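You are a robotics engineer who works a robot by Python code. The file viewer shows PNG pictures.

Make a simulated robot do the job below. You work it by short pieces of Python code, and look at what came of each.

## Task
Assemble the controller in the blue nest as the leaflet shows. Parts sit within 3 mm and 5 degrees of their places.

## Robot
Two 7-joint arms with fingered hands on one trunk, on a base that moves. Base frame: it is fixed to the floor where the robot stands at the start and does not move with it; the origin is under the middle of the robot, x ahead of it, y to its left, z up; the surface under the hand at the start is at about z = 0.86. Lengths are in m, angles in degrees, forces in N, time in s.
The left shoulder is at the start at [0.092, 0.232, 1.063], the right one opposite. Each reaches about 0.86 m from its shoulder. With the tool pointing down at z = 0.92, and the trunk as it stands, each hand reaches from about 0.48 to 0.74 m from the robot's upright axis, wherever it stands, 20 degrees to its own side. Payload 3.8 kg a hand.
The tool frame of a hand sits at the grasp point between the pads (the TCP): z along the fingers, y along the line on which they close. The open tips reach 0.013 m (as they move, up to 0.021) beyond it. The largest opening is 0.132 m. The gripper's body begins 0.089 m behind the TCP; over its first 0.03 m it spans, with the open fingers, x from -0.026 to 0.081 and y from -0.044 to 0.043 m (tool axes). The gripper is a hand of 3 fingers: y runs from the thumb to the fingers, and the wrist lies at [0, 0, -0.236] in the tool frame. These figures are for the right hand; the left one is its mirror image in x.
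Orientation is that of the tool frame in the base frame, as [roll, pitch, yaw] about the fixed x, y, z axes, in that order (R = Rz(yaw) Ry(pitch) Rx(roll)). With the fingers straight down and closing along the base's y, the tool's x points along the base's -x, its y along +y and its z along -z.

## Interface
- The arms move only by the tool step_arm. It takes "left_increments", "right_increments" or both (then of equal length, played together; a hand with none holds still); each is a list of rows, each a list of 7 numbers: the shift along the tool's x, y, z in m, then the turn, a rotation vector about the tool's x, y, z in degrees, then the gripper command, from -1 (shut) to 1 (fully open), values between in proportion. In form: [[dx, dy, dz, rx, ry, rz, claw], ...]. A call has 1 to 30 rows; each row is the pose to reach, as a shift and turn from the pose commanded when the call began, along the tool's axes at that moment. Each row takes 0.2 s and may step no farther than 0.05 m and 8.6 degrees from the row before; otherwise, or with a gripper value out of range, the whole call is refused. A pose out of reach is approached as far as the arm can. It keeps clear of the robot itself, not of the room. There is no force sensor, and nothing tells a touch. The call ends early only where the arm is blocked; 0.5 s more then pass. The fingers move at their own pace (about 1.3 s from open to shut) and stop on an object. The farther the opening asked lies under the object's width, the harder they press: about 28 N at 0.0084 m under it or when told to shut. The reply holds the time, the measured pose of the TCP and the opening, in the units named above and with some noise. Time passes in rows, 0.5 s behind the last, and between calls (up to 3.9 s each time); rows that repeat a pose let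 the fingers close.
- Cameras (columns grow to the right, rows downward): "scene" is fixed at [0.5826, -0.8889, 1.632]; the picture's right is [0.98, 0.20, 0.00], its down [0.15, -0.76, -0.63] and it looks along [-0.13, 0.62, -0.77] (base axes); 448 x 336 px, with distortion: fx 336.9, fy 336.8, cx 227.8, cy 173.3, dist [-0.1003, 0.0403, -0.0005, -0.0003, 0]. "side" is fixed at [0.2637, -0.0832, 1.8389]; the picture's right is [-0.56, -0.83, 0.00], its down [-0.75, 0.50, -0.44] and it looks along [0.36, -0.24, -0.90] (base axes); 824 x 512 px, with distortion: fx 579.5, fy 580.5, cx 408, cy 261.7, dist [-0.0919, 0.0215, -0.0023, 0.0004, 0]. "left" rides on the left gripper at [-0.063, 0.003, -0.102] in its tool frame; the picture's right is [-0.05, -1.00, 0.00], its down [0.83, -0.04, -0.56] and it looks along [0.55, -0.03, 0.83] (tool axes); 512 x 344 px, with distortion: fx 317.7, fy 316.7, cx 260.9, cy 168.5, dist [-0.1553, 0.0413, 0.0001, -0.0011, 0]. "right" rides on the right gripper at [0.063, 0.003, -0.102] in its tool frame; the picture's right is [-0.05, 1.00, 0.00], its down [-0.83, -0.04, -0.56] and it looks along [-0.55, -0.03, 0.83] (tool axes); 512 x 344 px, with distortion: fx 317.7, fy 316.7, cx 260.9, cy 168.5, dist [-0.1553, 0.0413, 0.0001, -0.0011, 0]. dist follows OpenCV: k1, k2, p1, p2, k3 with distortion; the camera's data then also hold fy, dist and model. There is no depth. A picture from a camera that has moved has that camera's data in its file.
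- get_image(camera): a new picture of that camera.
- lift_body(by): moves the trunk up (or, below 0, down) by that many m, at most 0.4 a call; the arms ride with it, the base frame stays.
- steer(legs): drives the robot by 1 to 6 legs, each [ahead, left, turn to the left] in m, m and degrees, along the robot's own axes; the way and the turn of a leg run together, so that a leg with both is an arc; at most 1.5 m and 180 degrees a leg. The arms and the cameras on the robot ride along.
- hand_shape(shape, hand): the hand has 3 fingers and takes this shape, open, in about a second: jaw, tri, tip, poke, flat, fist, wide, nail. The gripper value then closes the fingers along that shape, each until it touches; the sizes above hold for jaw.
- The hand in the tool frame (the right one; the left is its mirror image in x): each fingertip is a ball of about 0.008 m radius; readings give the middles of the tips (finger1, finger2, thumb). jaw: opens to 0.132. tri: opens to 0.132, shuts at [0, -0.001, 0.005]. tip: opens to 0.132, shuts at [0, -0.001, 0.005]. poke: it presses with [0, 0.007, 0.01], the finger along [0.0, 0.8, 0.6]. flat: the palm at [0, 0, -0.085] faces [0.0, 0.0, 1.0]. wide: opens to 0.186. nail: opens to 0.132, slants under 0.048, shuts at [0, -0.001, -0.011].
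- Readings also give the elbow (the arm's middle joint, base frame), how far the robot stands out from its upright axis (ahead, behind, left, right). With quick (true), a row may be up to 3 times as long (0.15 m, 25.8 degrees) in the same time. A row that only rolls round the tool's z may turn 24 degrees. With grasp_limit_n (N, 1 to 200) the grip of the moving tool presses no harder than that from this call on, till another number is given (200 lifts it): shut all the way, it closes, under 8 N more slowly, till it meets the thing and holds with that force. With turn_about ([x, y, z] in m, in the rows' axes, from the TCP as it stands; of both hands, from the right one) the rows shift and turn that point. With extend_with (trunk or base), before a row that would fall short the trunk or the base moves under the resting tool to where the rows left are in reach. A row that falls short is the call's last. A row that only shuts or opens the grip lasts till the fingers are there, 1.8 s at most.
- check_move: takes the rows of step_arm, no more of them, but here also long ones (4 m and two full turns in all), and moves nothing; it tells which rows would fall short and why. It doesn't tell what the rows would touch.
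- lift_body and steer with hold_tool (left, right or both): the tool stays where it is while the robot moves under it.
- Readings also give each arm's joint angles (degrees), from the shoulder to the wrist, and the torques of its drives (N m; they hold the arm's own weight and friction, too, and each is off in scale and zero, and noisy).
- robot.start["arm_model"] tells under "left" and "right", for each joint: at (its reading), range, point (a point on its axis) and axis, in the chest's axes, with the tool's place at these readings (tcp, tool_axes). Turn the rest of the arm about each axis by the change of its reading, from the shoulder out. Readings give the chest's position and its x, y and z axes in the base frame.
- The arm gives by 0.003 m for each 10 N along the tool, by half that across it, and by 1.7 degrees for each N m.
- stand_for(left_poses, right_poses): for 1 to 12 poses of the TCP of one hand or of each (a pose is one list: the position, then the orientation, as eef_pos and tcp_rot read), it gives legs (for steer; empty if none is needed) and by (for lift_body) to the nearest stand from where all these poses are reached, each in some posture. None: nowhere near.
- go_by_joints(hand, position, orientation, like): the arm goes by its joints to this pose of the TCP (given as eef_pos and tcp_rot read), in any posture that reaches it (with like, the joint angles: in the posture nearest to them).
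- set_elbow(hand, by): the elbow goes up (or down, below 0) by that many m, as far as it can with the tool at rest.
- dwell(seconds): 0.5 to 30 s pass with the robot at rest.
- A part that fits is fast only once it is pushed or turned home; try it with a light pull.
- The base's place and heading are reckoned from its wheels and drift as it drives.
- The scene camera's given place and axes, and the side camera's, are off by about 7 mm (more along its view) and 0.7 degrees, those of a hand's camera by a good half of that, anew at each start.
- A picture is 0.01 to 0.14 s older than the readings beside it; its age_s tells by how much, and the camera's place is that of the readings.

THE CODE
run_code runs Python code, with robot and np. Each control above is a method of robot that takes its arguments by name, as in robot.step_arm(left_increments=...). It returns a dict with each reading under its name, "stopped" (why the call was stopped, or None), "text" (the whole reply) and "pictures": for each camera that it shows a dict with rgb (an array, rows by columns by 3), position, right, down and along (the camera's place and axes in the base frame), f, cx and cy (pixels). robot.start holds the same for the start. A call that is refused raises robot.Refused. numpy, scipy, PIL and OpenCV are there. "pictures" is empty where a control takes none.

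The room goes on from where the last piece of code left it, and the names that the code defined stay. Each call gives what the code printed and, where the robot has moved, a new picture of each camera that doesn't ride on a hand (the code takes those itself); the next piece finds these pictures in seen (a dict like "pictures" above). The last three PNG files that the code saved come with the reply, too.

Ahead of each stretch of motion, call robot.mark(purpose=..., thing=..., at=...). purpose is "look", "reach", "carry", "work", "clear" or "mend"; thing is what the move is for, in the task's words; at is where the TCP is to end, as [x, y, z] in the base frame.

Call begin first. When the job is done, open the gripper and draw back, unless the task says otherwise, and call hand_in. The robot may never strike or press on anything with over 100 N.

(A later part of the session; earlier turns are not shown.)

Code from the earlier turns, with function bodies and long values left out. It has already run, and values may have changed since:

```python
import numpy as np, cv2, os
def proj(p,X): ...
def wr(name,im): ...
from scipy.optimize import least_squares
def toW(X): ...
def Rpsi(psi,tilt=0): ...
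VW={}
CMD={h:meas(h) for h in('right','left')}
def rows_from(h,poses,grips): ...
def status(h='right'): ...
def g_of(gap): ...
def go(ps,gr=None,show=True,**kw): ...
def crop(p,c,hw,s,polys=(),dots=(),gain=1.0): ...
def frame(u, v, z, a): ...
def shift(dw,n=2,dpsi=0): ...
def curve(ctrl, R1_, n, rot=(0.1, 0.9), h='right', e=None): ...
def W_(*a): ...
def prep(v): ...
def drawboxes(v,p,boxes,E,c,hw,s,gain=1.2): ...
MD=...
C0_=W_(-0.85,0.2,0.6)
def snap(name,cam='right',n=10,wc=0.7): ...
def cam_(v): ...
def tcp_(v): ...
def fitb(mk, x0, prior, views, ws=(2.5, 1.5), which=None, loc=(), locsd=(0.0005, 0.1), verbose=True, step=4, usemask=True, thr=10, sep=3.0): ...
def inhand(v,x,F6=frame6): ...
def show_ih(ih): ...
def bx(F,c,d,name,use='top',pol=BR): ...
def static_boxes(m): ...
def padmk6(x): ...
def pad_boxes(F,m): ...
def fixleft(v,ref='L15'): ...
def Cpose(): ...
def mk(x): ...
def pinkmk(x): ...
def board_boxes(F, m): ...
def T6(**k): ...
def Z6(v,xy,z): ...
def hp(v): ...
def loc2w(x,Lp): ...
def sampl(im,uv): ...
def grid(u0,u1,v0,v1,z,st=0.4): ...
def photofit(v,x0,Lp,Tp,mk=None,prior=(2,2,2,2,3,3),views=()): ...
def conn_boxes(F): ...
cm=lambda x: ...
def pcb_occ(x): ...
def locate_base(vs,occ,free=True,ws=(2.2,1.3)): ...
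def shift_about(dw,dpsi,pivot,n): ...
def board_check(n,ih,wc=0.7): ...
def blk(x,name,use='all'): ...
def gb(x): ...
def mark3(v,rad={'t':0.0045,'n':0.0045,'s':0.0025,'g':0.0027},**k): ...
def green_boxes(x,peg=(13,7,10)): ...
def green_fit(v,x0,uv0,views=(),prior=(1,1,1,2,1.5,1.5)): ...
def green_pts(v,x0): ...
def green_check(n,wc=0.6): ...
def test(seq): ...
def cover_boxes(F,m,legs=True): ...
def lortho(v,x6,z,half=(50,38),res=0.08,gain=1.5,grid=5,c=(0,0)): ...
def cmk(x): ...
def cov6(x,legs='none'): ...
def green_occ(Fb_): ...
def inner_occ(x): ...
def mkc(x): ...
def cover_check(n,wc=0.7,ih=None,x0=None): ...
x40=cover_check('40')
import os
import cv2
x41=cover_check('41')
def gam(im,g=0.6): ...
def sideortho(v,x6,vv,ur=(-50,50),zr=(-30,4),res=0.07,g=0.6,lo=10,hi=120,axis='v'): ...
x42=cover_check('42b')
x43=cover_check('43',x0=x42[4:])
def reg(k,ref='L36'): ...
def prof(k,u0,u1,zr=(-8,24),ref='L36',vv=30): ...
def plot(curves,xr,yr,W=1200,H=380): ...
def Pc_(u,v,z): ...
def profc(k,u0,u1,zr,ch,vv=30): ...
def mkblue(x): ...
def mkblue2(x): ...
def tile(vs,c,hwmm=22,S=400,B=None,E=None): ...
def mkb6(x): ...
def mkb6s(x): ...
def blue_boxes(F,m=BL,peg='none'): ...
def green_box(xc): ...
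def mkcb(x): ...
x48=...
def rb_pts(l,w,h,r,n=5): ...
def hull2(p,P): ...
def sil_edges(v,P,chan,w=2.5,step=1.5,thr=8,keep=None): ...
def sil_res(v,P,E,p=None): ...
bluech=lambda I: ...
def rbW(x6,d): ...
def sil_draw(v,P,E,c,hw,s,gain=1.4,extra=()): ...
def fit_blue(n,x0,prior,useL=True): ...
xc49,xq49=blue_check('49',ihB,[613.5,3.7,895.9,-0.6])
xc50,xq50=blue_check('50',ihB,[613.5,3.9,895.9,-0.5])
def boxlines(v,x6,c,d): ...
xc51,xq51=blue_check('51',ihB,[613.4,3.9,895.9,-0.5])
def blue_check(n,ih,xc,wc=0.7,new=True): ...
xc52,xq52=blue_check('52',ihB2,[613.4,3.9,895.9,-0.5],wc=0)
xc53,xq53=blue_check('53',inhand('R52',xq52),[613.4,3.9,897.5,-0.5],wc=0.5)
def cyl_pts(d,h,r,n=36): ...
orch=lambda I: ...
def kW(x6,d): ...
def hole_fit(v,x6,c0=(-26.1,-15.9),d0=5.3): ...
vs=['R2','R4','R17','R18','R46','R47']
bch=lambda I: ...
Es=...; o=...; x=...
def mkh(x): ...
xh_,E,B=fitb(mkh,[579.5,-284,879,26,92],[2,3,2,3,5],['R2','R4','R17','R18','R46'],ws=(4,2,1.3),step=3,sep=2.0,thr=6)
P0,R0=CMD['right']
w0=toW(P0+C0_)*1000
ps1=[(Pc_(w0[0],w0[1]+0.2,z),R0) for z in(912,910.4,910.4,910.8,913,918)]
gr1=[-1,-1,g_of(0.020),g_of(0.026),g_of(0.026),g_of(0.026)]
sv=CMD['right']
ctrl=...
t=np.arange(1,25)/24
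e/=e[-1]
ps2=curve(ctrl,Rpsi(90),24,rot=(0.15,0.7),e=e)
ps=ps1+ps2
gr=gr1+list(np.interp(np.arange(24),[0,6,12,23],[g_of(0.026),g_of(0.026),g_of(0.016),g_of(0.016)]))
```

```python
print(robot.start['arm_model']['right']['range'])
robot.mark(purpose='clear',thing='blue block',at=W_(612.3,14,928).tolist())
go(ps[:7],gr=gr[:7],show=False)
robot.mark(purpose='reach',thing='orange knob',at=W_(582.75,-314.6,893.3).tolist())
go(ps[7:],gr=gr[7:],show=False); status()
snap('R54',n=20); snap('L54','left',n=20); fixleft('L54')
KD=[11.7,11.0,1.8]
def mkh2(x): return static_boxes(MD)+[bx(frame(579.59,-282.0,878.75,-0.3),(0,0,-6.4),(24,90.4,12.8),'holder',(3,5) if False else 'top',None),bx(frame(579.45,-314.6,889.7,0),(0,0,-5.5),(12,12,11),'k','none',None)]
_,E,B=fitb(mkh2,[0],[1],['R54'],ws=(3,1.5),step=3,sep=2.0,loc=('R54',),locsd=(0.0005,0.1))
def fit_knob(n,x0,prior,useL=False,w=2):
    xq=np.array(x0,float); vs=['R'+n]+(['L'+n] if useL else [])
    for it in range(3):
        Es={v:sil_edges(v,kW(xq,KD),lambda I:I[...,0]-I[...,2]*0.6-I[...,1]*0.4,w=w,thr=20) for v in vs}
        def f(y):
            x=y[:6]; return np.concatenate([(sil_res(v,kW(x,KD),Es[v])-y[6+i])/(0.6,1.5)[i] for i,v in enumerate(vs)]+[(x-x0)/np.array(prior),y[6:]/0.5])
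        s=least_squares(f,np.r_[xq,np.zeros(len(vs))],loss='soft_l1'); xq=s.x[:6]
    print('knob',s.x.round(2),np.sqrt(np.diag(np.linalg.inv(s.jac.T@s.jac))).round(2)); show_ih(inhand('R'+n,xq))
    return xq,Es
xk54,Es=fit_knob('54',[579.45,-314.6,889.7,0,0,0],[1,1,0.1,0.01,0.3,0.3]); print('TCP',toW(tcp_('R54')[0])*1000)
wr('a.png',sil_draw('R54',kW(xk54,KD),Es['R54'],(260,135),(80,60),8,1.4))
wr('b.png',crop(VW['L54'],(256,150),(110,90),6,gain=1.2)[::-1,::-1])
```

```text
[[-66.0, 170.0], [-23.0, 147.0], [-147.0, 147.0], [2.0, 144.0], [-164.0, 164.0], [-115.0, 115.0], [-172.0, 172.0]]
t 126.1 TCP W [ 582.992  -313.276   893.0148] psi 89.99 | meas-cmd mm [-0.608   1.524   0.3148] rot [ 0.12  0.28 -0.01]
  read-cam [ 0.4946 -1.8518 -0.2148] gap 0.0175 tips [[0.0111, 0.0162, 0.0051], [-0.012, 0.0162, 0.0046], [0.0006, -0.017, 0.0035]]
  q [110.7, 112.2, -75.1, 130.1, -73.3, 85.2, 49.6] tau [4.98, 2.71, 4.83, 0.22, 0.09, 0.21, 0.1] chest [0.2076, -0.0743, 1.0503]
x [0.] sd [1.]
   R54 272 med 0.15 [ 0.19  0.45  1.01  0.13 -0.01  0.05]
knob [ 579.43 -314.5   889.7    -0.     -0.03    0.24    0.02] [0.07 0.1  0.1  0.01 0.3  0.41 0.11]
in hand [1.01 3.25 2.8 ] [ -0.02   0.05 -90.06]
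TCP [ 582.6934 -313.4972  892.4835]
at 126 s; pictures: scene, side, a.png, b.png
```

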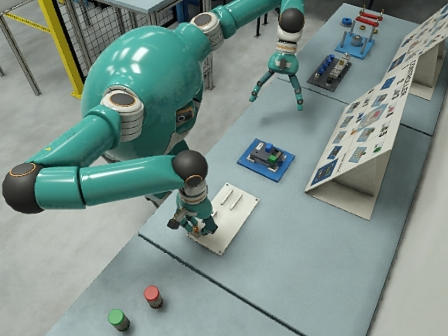

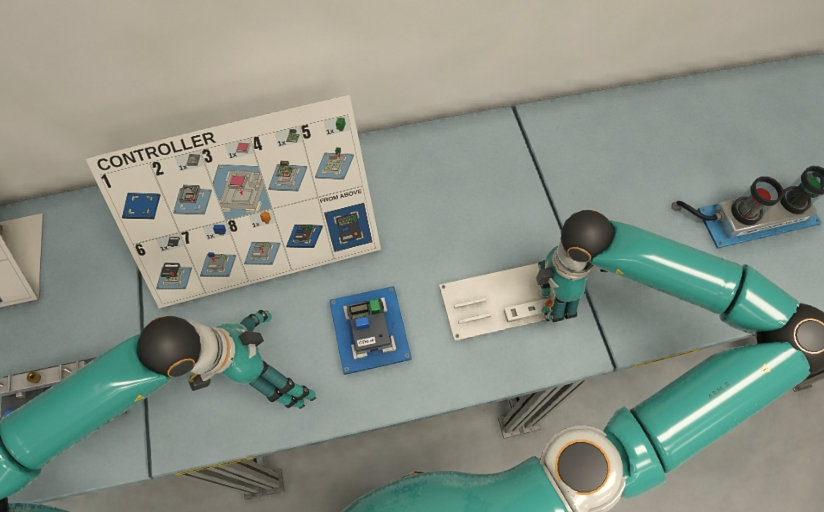

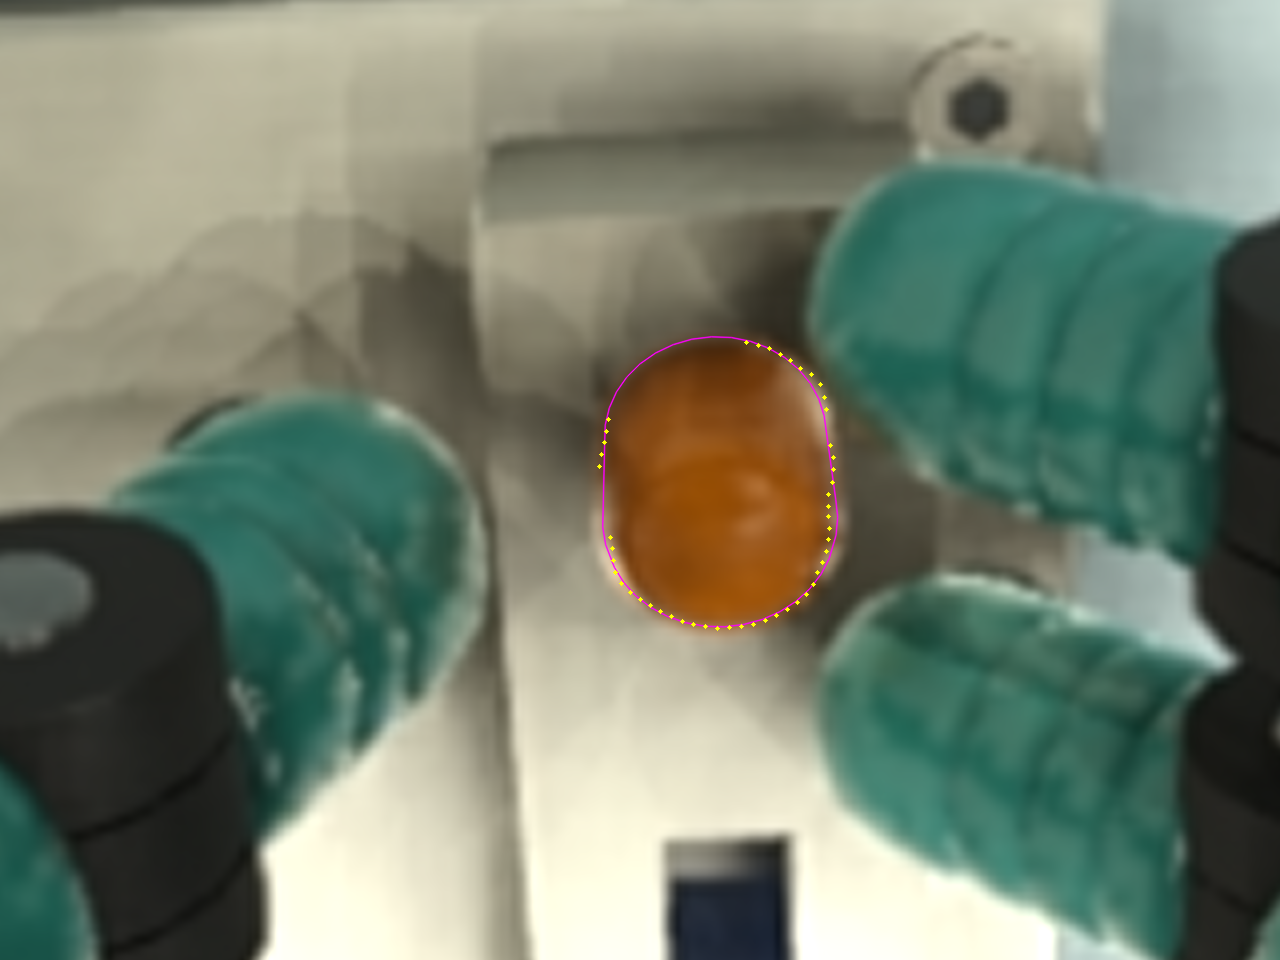

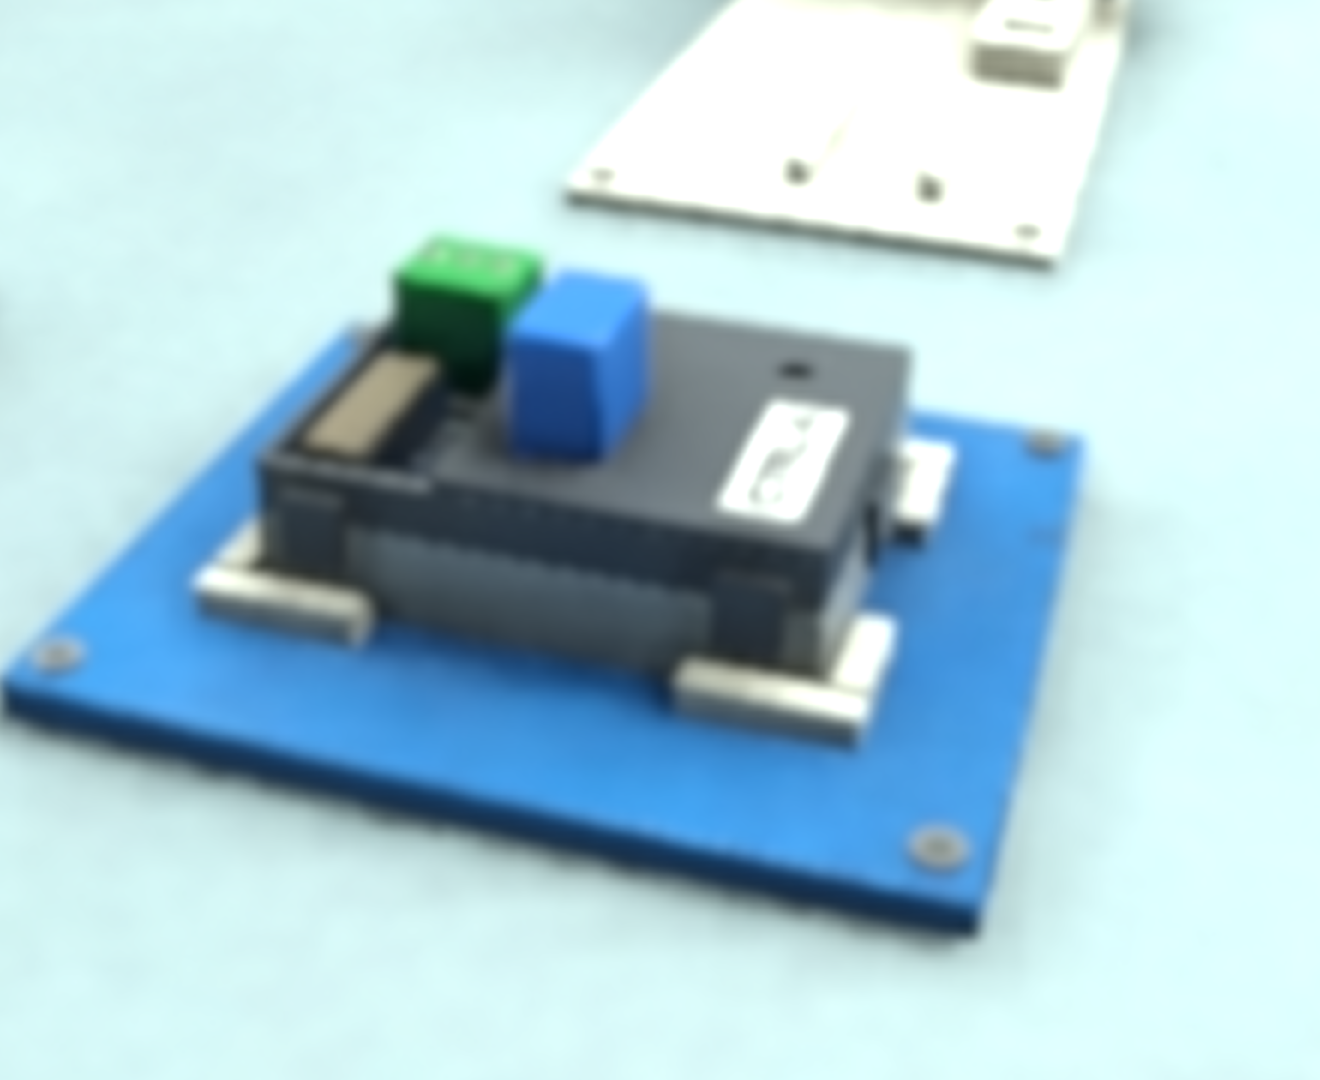

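```python
ps=shift((0,-0.8,-1.3),2); ps=ps+[ps[-1]]
go(ps,gr=[g_of(0.016),g_of(0.012),-1],grasp_limit_n=7,show=False); status()
snap('R55',n=20)
_,E,B=fitb(mkh2,[0],[1],['R55'],ws=(3,1.5),step=3,sep=2.0,loc=('R55',),locsd=(0.0005,0.1))
xk55,Es=fit_knob('55',[579.45,-314.6,889.7,0,0,0],[1,1,0.1,0.01,0.3,0.3]); print('TCP',toW(tcp_('R55')[0])*1000)
wr('a.png',sil_draw('R55',kW(xk55,KD),Es['R55'],(260,135),(80,60),8,1.6))
wr('b.png',crop(VW['R55'],(265,135),(45,40),12,gain=1.7))
```

```text
t 127.7 TCP W [ 582.8442 -315.1197  891.5149] psi 90.08 | meas-cmd mm [-0.7558  0.4803  0.1149] rot [0.2  0.2  0.08]
  read-cam [ 0.5057 -0.4889  1.4851] gap 0.0089 tips [[0.0111, 0.0139, 0.0049], [-0.0123, 0.0081, 0.0043], [-0.0001, -0.0141, 0.0036]]
  q [110.6, 112.3, -75.1, 130.1, -73.3, 85.1, 49.4] tau [3.74, 3.46, 4.42, 0.24, -0.19, -0.04, 0.15] chest [0.2075, -0.0741, 1.0503]
x [0.] sd [1.]
   R55 254 med 0.14 [ 0.05  1.21  0.86  0.14 -0.05  0.09]
knob [ 580.33 -315.13  889.69   -0.      0.02    0.02   -0.41] [0.16 0.11 0.1  0.01 0.3  0.3  0.17]
in hand [1.05 2.56 1.98] [ -0.05   0.19 -90.03]
TCP [ 582.8941 -314.0817  891.6653]
at 128 s; pictures: scene, side, a.png, b.png
```

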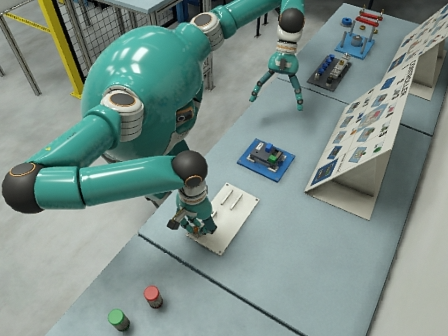

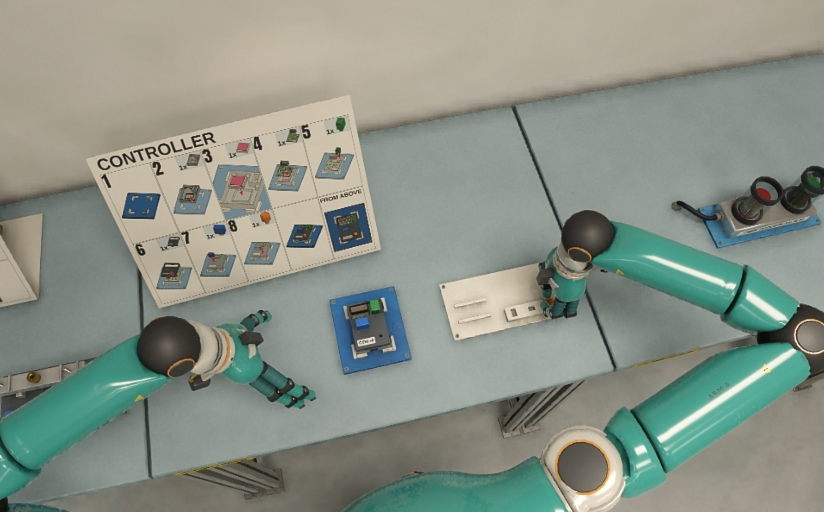

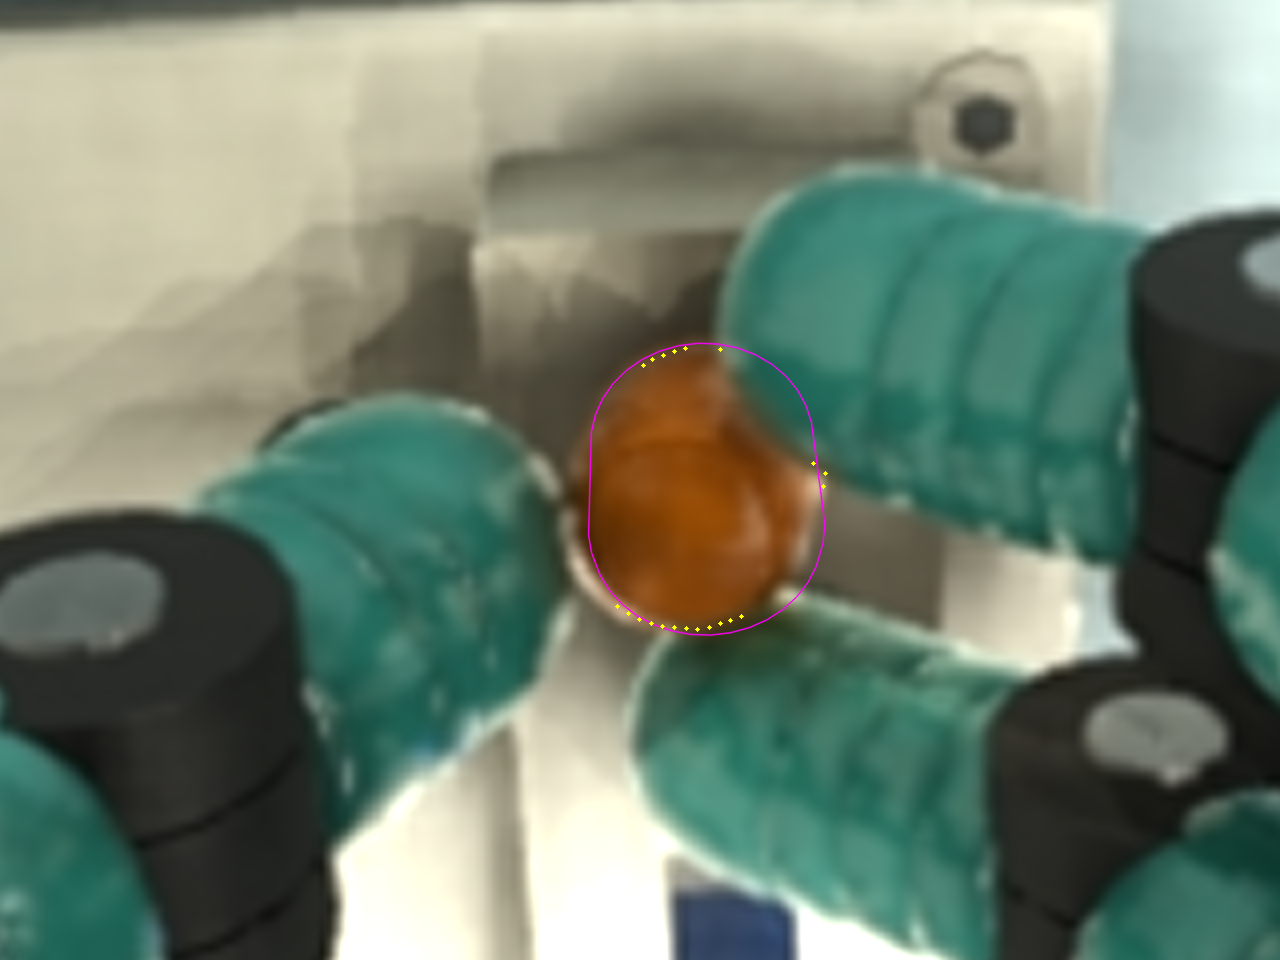

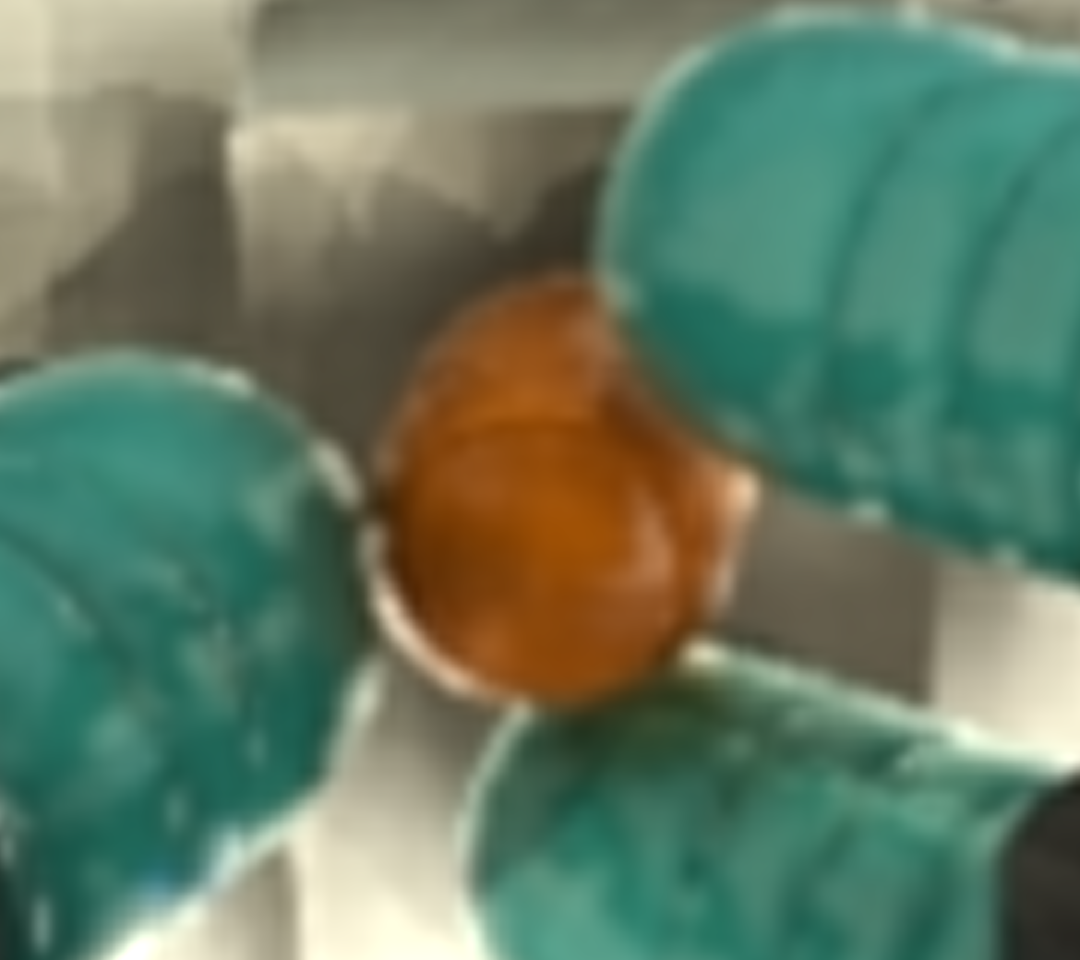

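```python
ps=shift((0,-0.3,1.1),2); ps=ps+[ps[-1]]
go(ps,gr=-1,grasp_limit_n=8,show=False); status()
snap('R56',n=20)
_,E,B=fitb(mkh2,[0],[1],['R56'],ws=(3,1.5),step=3,sep=2.0,loc=('R56',),locsd=(0.0005,0.1))
print('TCP',toW(tcp_('R56')[0])*1000)
wr('a.png',np.hstack([crop(VW[k],(265,135),(33,42),12,gain=1.7) for k in('R55','R56')])); os.remove('b.png')
```

```text
t 128.8 TCP W [ 582.268  -314.3661  893.3223] psi 90.07 | meas-cmd mm [-1.332   1.5339  0.8223] rot [0.12 0.27 0.07]
  read-cam [ 2.4597 -2.3204 -1.3223] gap 0.0064 tips [[0.0122, 0.0109, 0.0045], [-0.0119, 0.0039, 0.0028], [0.0004, -0.0098, 0.0017]]
  q [110.6, 112.3, -75.0, 130.1, -73.3, 85.1, 49.4] tau [4.67, 3.39, 5.07, 0.13, 0.08, 0.21, 0.12] chest [0.2077, -0.0743, 1.0503]
x [0.] sd [1.]
   R56 246 med 0.13 [-0.12  0.84  1.26  0.07 -0.07  0.05]
TCP [ 582.9337 -314.0439  892.5034]
at 129 s; pictures: scene, side, a.png
```

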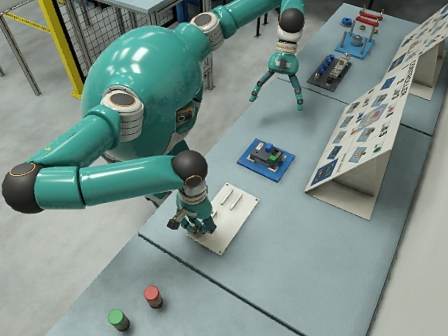

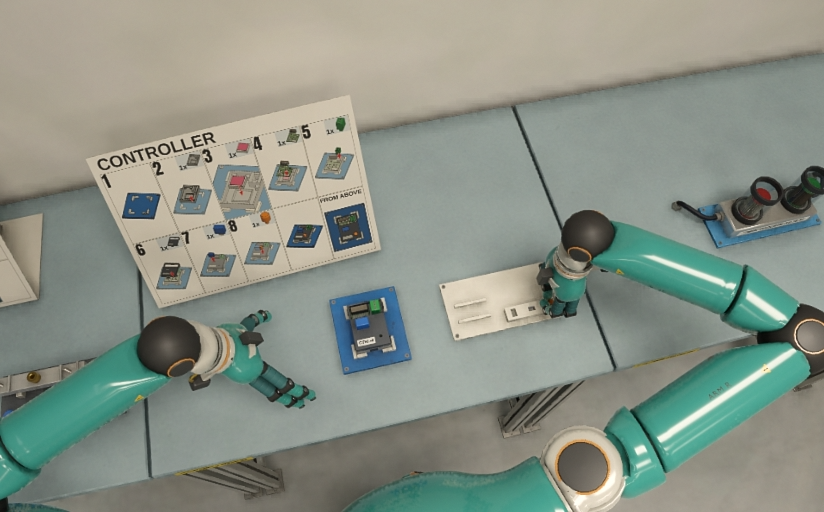

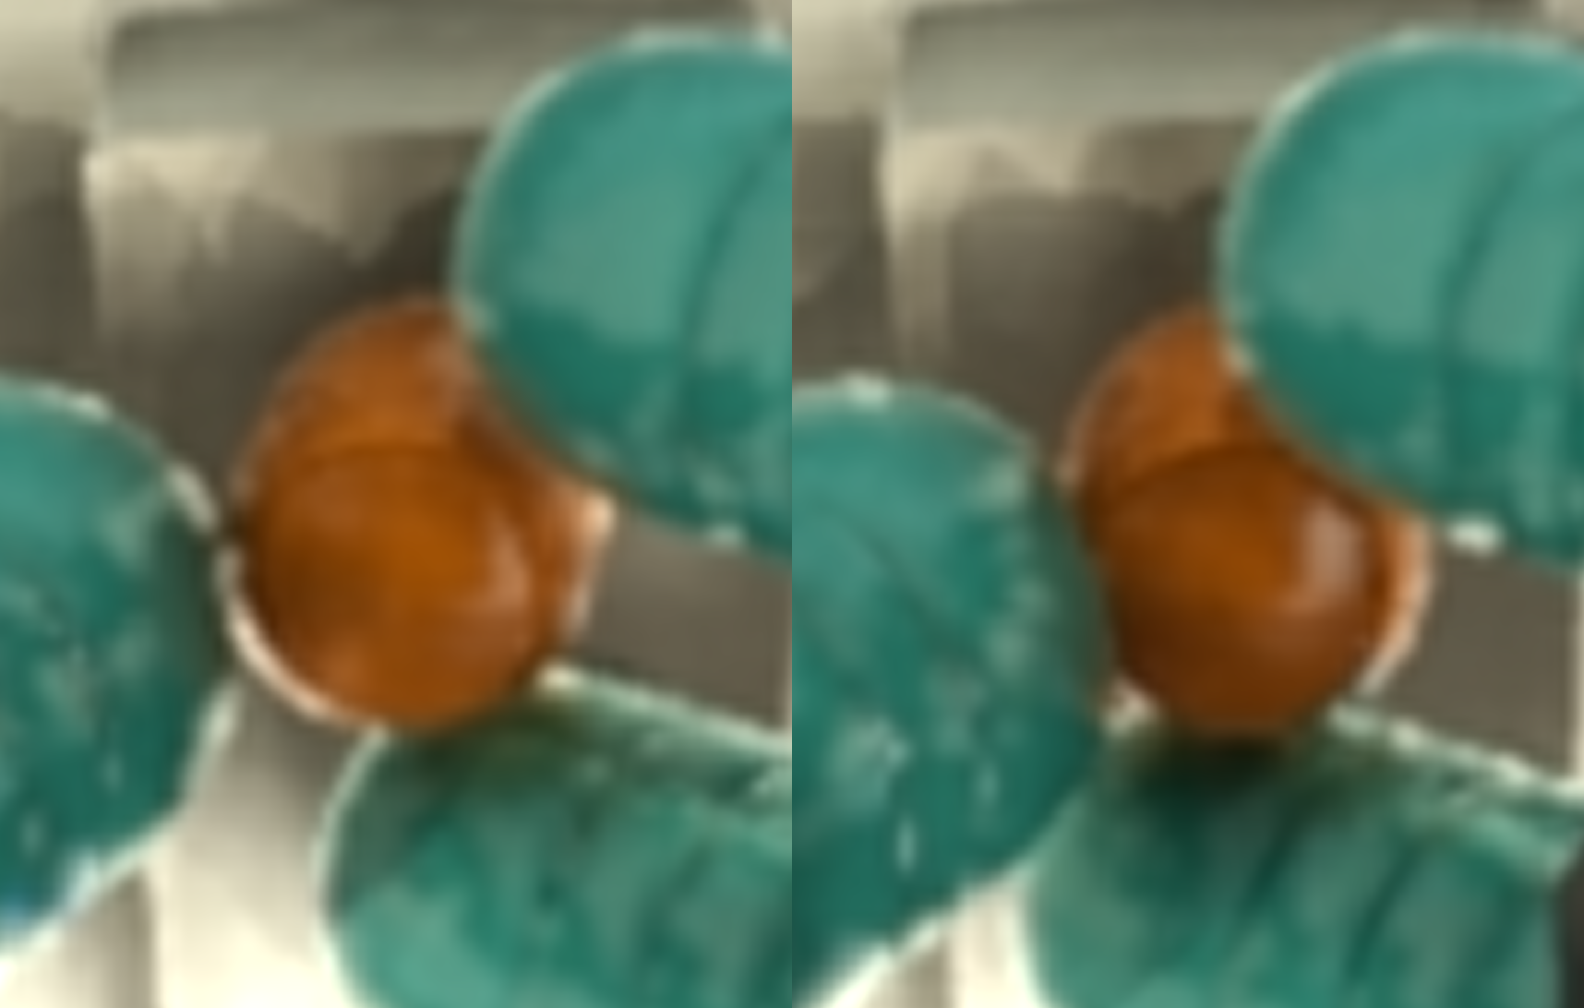

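```python
def sph_pts(c,r,n=400):
    i=np.arange(n)+.5; z=1-2*i/n; a=np.pi*(1+5**.5)*i; return c+r*np.stack([np.sqrt(1-z*z)*np.cos(a),np.sqrt(1-z*z)*np.sin(a),z],-1)
grch=lambda I:I[...,1]*0.6+I[...,2]*0.4-I[...,0]
def ball_fit(v,x0,side,r0=7.6,fixr=None,ang=75):
    Pt,Rt=tcp_(v); p=cam_(v)
    def P(y): return sph_pts(Pt+Rt@np.array([x0[0],y[0],y[1]])/1000,y[2]/1000,1500)
    y=np.array([x0[1],x0[2],r0])
    for w in(4,2.5,1.5):
        cc=proj(p,P(y).mean(0)); 
        def keep(c):
            d=c-cc; a=np.degrees(np.arctan2(-d[1],side*d[0])); return -ang<a<95
        E=sil_edges(v,P(y),grch,w=w,step=1,thr=8,keep=keep)
        y=least_squares(lambda y:np.r_[sil_res(v,P(y),E)/0.5,(y[2]-r0)/(0.02 if fixr else 1)],y,loss='soft_l1').x
    return y,hull2(p,P(y))[0],E
ims=[]
for v,ys in[('R54',(16.2,16.2,-17)),('R55',(12.2,6.6,-13.1)),('R56',(11.2,3.9,-10))]:
    pol=[];dots=[]
    for (x,side,r0),y in zip([(12,-1,7.5),(-12,-1,7.5),(0,1,8)],ys):
        f,q,E=ball_fit(v,(x,y,4.5),side,r0,fixr=v!='R54x'); print(v,x,f.round(2),'W z %.2f'%(toW(tcp_(v)[0]+tcp_(v)[1]@np.array([x,f[0],f[1]])/1000)[2]*1000)); pol.append(np.vstack([q,q[:1]])); dots+=list(E)
    ims.append(crop(VW[v],(262,140),(42,52),6.3,polys=pol,dots=dots,gain=1.6))
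wr('a.png',np.hstack(ims)); wr('b.png',crop(VW['R56'],(262,150),(90,75),8,gain=1.6))
```

```text
R54 12 [15.65  4.26  7.47] W z 888.31
R54 -12 [15.67  5.76  7.5 ] W z 886.80
R54 0 [-16.87   3.94   8.02] W z 888.45
R55 12 [11.28  3.26  7.43] W z 888.43
R55 -12 [5.78 5.33 7.5 ] W z 886.37
R55 0 [-12.46   3.08   8.04] W z 888.54
R56 12 [10.28  3.21  7.4 ] W z 889.33
R56 -12 [2.57 3.88 7.5 ] W z 888.64
R56 0 [-9.47  2.78  8.  ] W z 889.68
at 129 s; pictures: a.png, b.png
```

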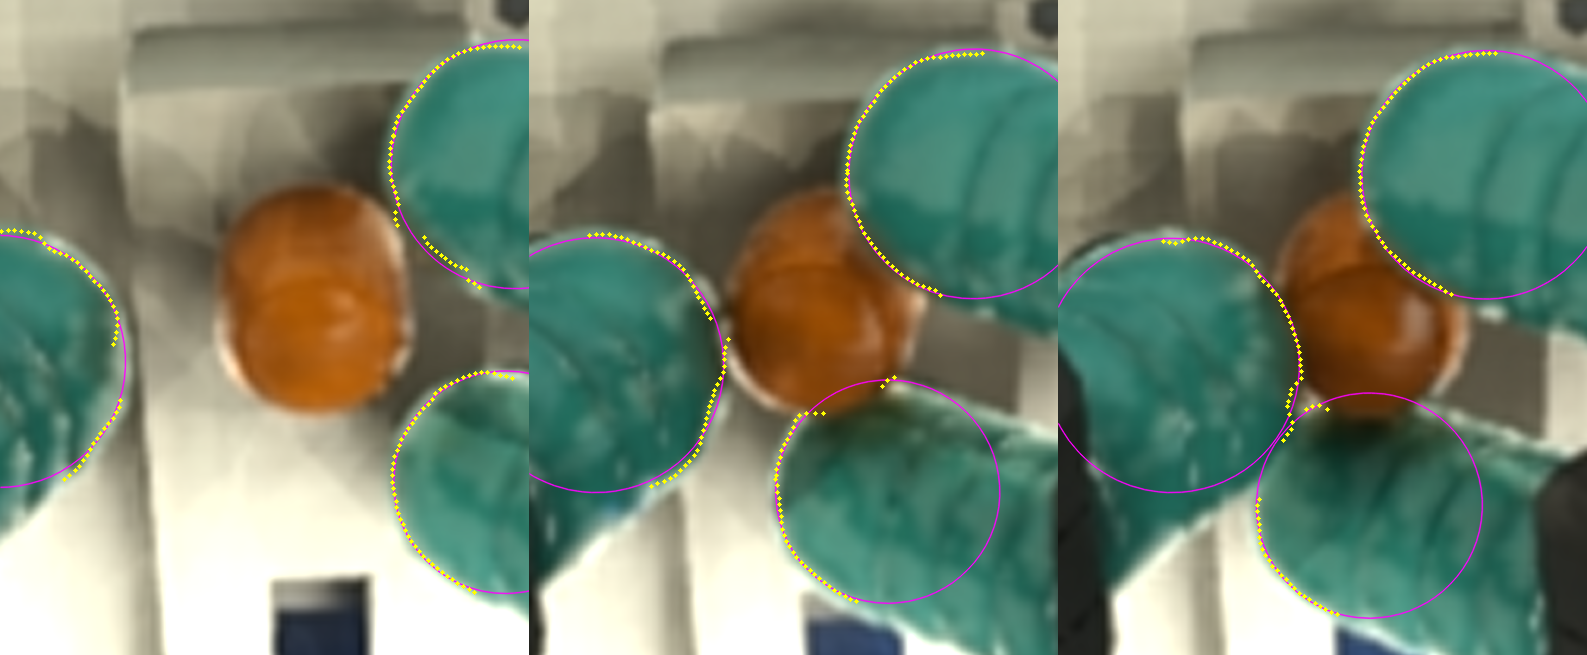

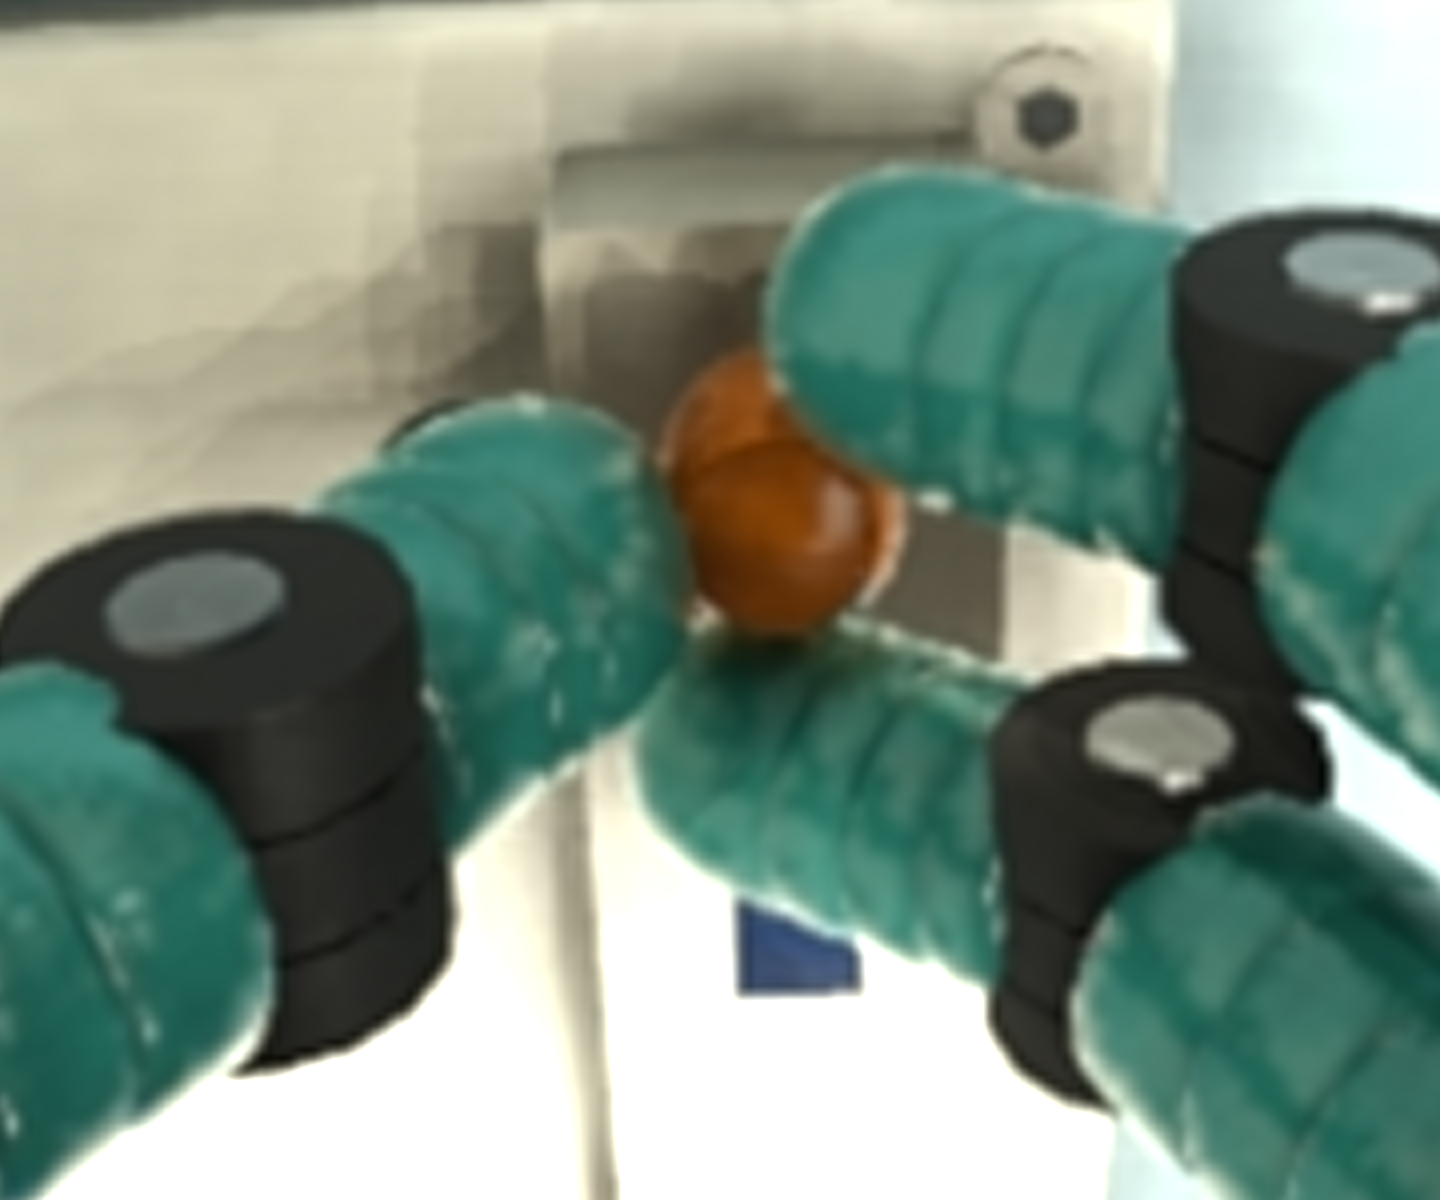

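```python
def ball2(n,x0,side,angL,r0=7.5):
    vR,vL='R'+n,'L'+n; Pt,Rt=tcp_(vR)
    def P(y): return sph_pts(Pt+Rt@y[:3]/1000,y[3]/1000,1500)
    y=np.r_[x0,r0]
    for w in(3,2,1.5):
        Es={}
        for v in(vR,vL):
            cc=proj(cam_(v),P(y).mean(0))
            def keep(c):
                d=c-cc
                if v==vR: a=np.degrees(np.arctan2(-d[1],side*d[0])); return -95<a<95
                a=np.degrees(np.arctan2(-d[1],-d[0]))%360; return angL[0]<a<angL[1]   # 90 = down in the upright picture, 180 = left
            ch=(lambda I:I[...,1]*1.0-I[...,2]*0.5-I[...,0]*0.5)
            Es[v]=sil_edges(v,P(y),ch,w=w,step=1,thr=6,keep=keep)
        s=least_squares(lambda y:np.r_[sil_res(vR,P(y),Es[vR])/0.5,sil_res(vL,P(y),Es[vL])/0.7,(y[3]-r0)/1],y,loss='soft_l1'); y=s.x
    print(n,y.round(2),[len(e) for e in Es.values()])
    cc=proj(cam_(vL),P(y).mean(0)); cr=proj(cam_(vR),P(y).mean(0))
    return np.vstack([sil_draw(vL,P(y),Es[vL],cc,(22,22),9,1.6)[::-1,::-1],sil_draw(vR,P(y),Es[vR],cr,(33,33),6,1.6)])
o=[ball2(n,(-12,12.5,4.7),-1,(95,250)) for n in('48','49','50','51')]
wr('a.png',np.hstack(o))
wr('b.png',np.vstack([gam(crop(VW[k],proj(cam_(k),W_(606,3.6,903)),(45,22),14,gain=1.6),0.8)[::-1,::-1] for k in('L44','L45')]))
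```

```text
48 [-11.5   12.64   4.92   7.86] [7, 28]
49 [-11.34  12.62   4.77   7.82] [6, 28]
50 [-11.2   12.82   4.66   7.97] [7, 27]
51 [-11.52  12.29   4.2    7.96] [4, 27]
at 129 s; pictures: a.png, b.png
```

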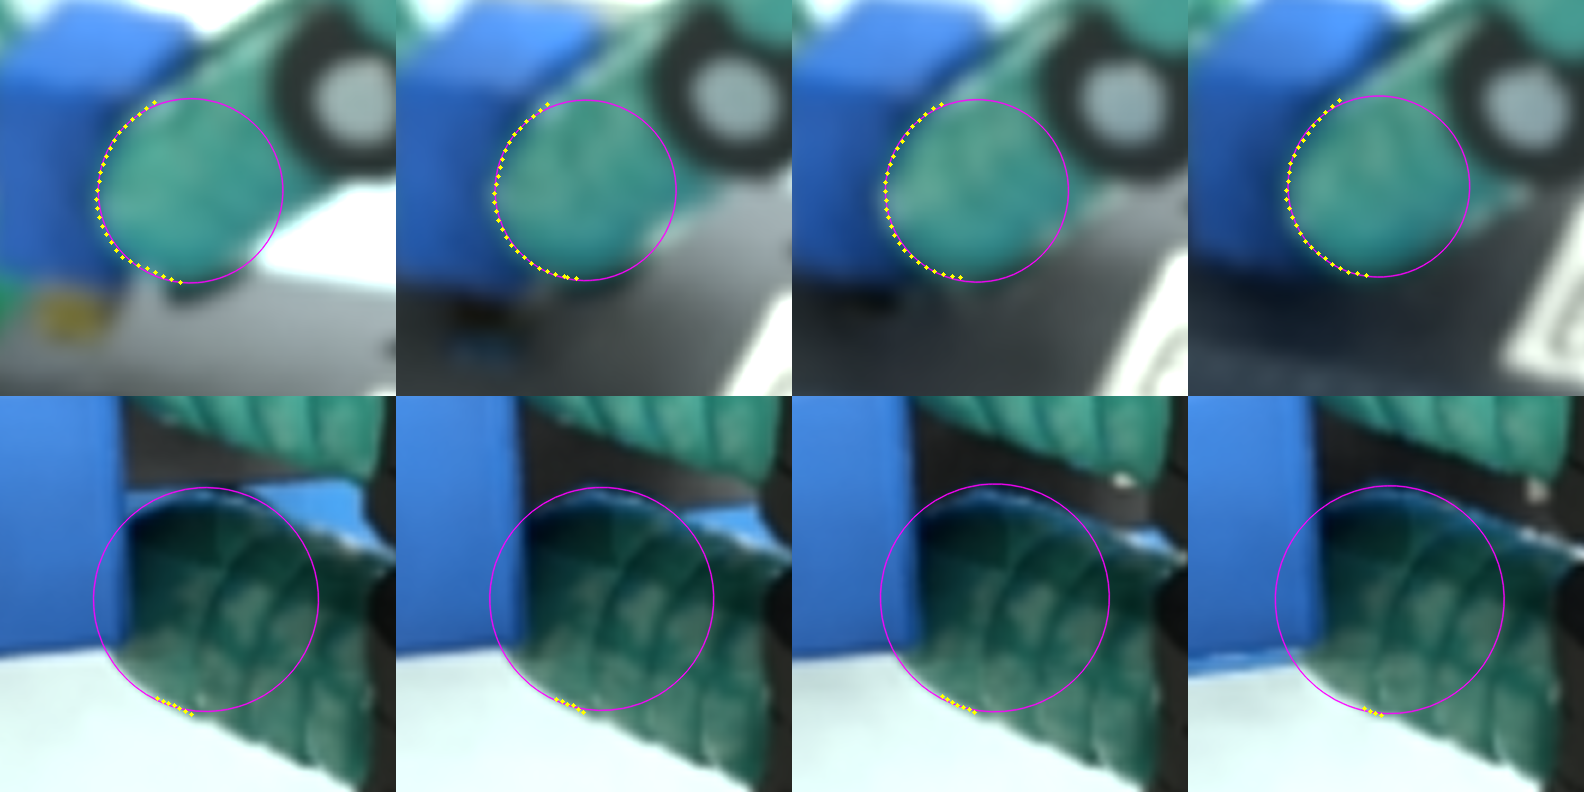

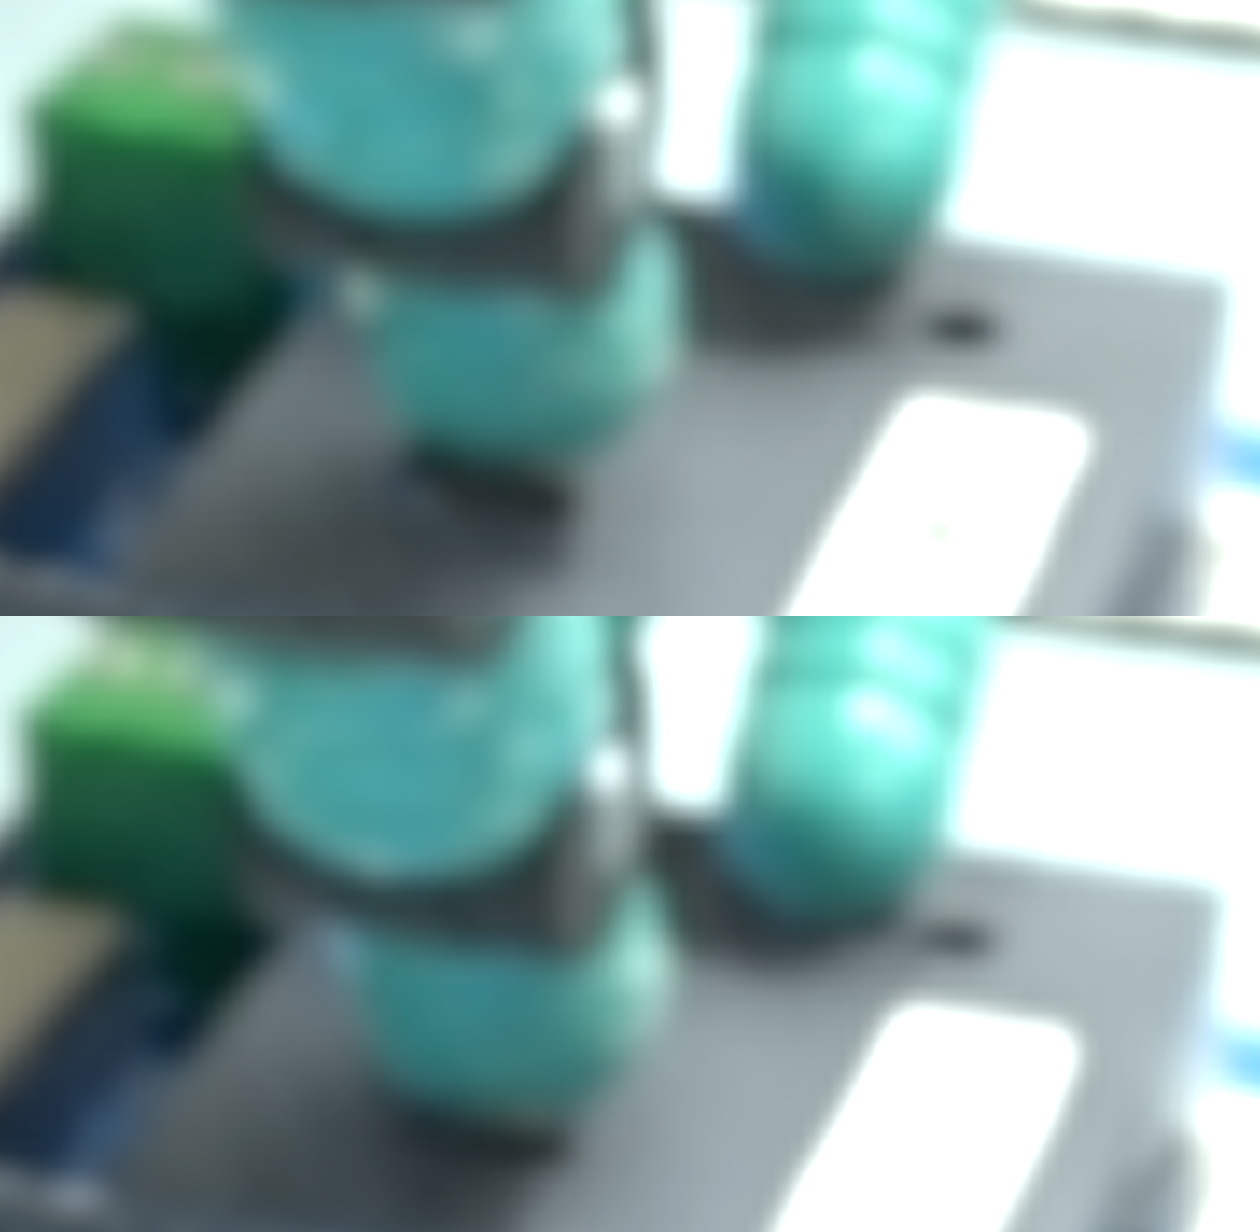

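```python
robot.mark(purpose='carry',thing='orange knob',at=W_(590.4,-11,922).tolist())
go(shift((0,0.5,4),3),gr=-1,grasp_limit_n=8,show=False); status()
snap('R57',n=20)
def kshift(a,b):
    def f(k):
        I=np.asarray(VW[k]['rgb'],np.float32); return cv2.GaussianBlur(np.clip((I[...,0]-I[...,1])/(I.sum(-1)+30),0,1).astype(np.float32),(0,0),0.8)
    A,Bm=f(a)[105:170,235:305].copy(),f(b)[105:170,235:305].copy(); w=np.eye(2,3,dtype=np.float32)
    cc,w=cv2.findTransformECC(A,Bm,w,cv2.MOTION_TRANSLATION,(3,100,1e-6),None,1); return w[:,2].round(2),round(cc,3)
print(kshift('R56','R57'))
for (x,side,r0),y in zip([(12,-1,7.5),(-12,-1,7.5),(0,1,8)],(10.3,2.6,-9.5)): print(ball_fit('R57',(x,y,3.5),side,r0,fixr=True)[0].round(2))
wr('a.png',np.hstack([crop(VW[k],(265,135),(33,42),12,gain=1.7) for k in('R56','R57')])); os.remove('b.png')
```

```text
t 129.7 TCP W [ 583.348  -314.2473  898.3902] psi 89.96 | meas-cmd mm [-0.252   1.1527  1.8902] rot [ 0.18  0.09 -0.04]
  read-cam [ 1.3589 -1.269  -1.6902] gap 0.006 tips [[0.0114, 0.0108, 0.005], [-0.0119, 0.0039, 0.0028], [0.0004, -0.0098, 0.0017]]
  q [111.0, 112.4, -74.5, 129.9, -72.8, 85.8, 49.4] tau [5.09, 3.32, 5.16, -0.01, 0.07, 0.23, 0.09] chest [0.2077, -0.0743, 1.0503]
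(array([-0.52, -0.15], dtype=float32), 0.995)
[9.89 3.58 7.4 ]
[2.63 3.66 7.49]
[-9.64  2.17  8.22]
at 130 s; pictures: scene, side, a.png
```

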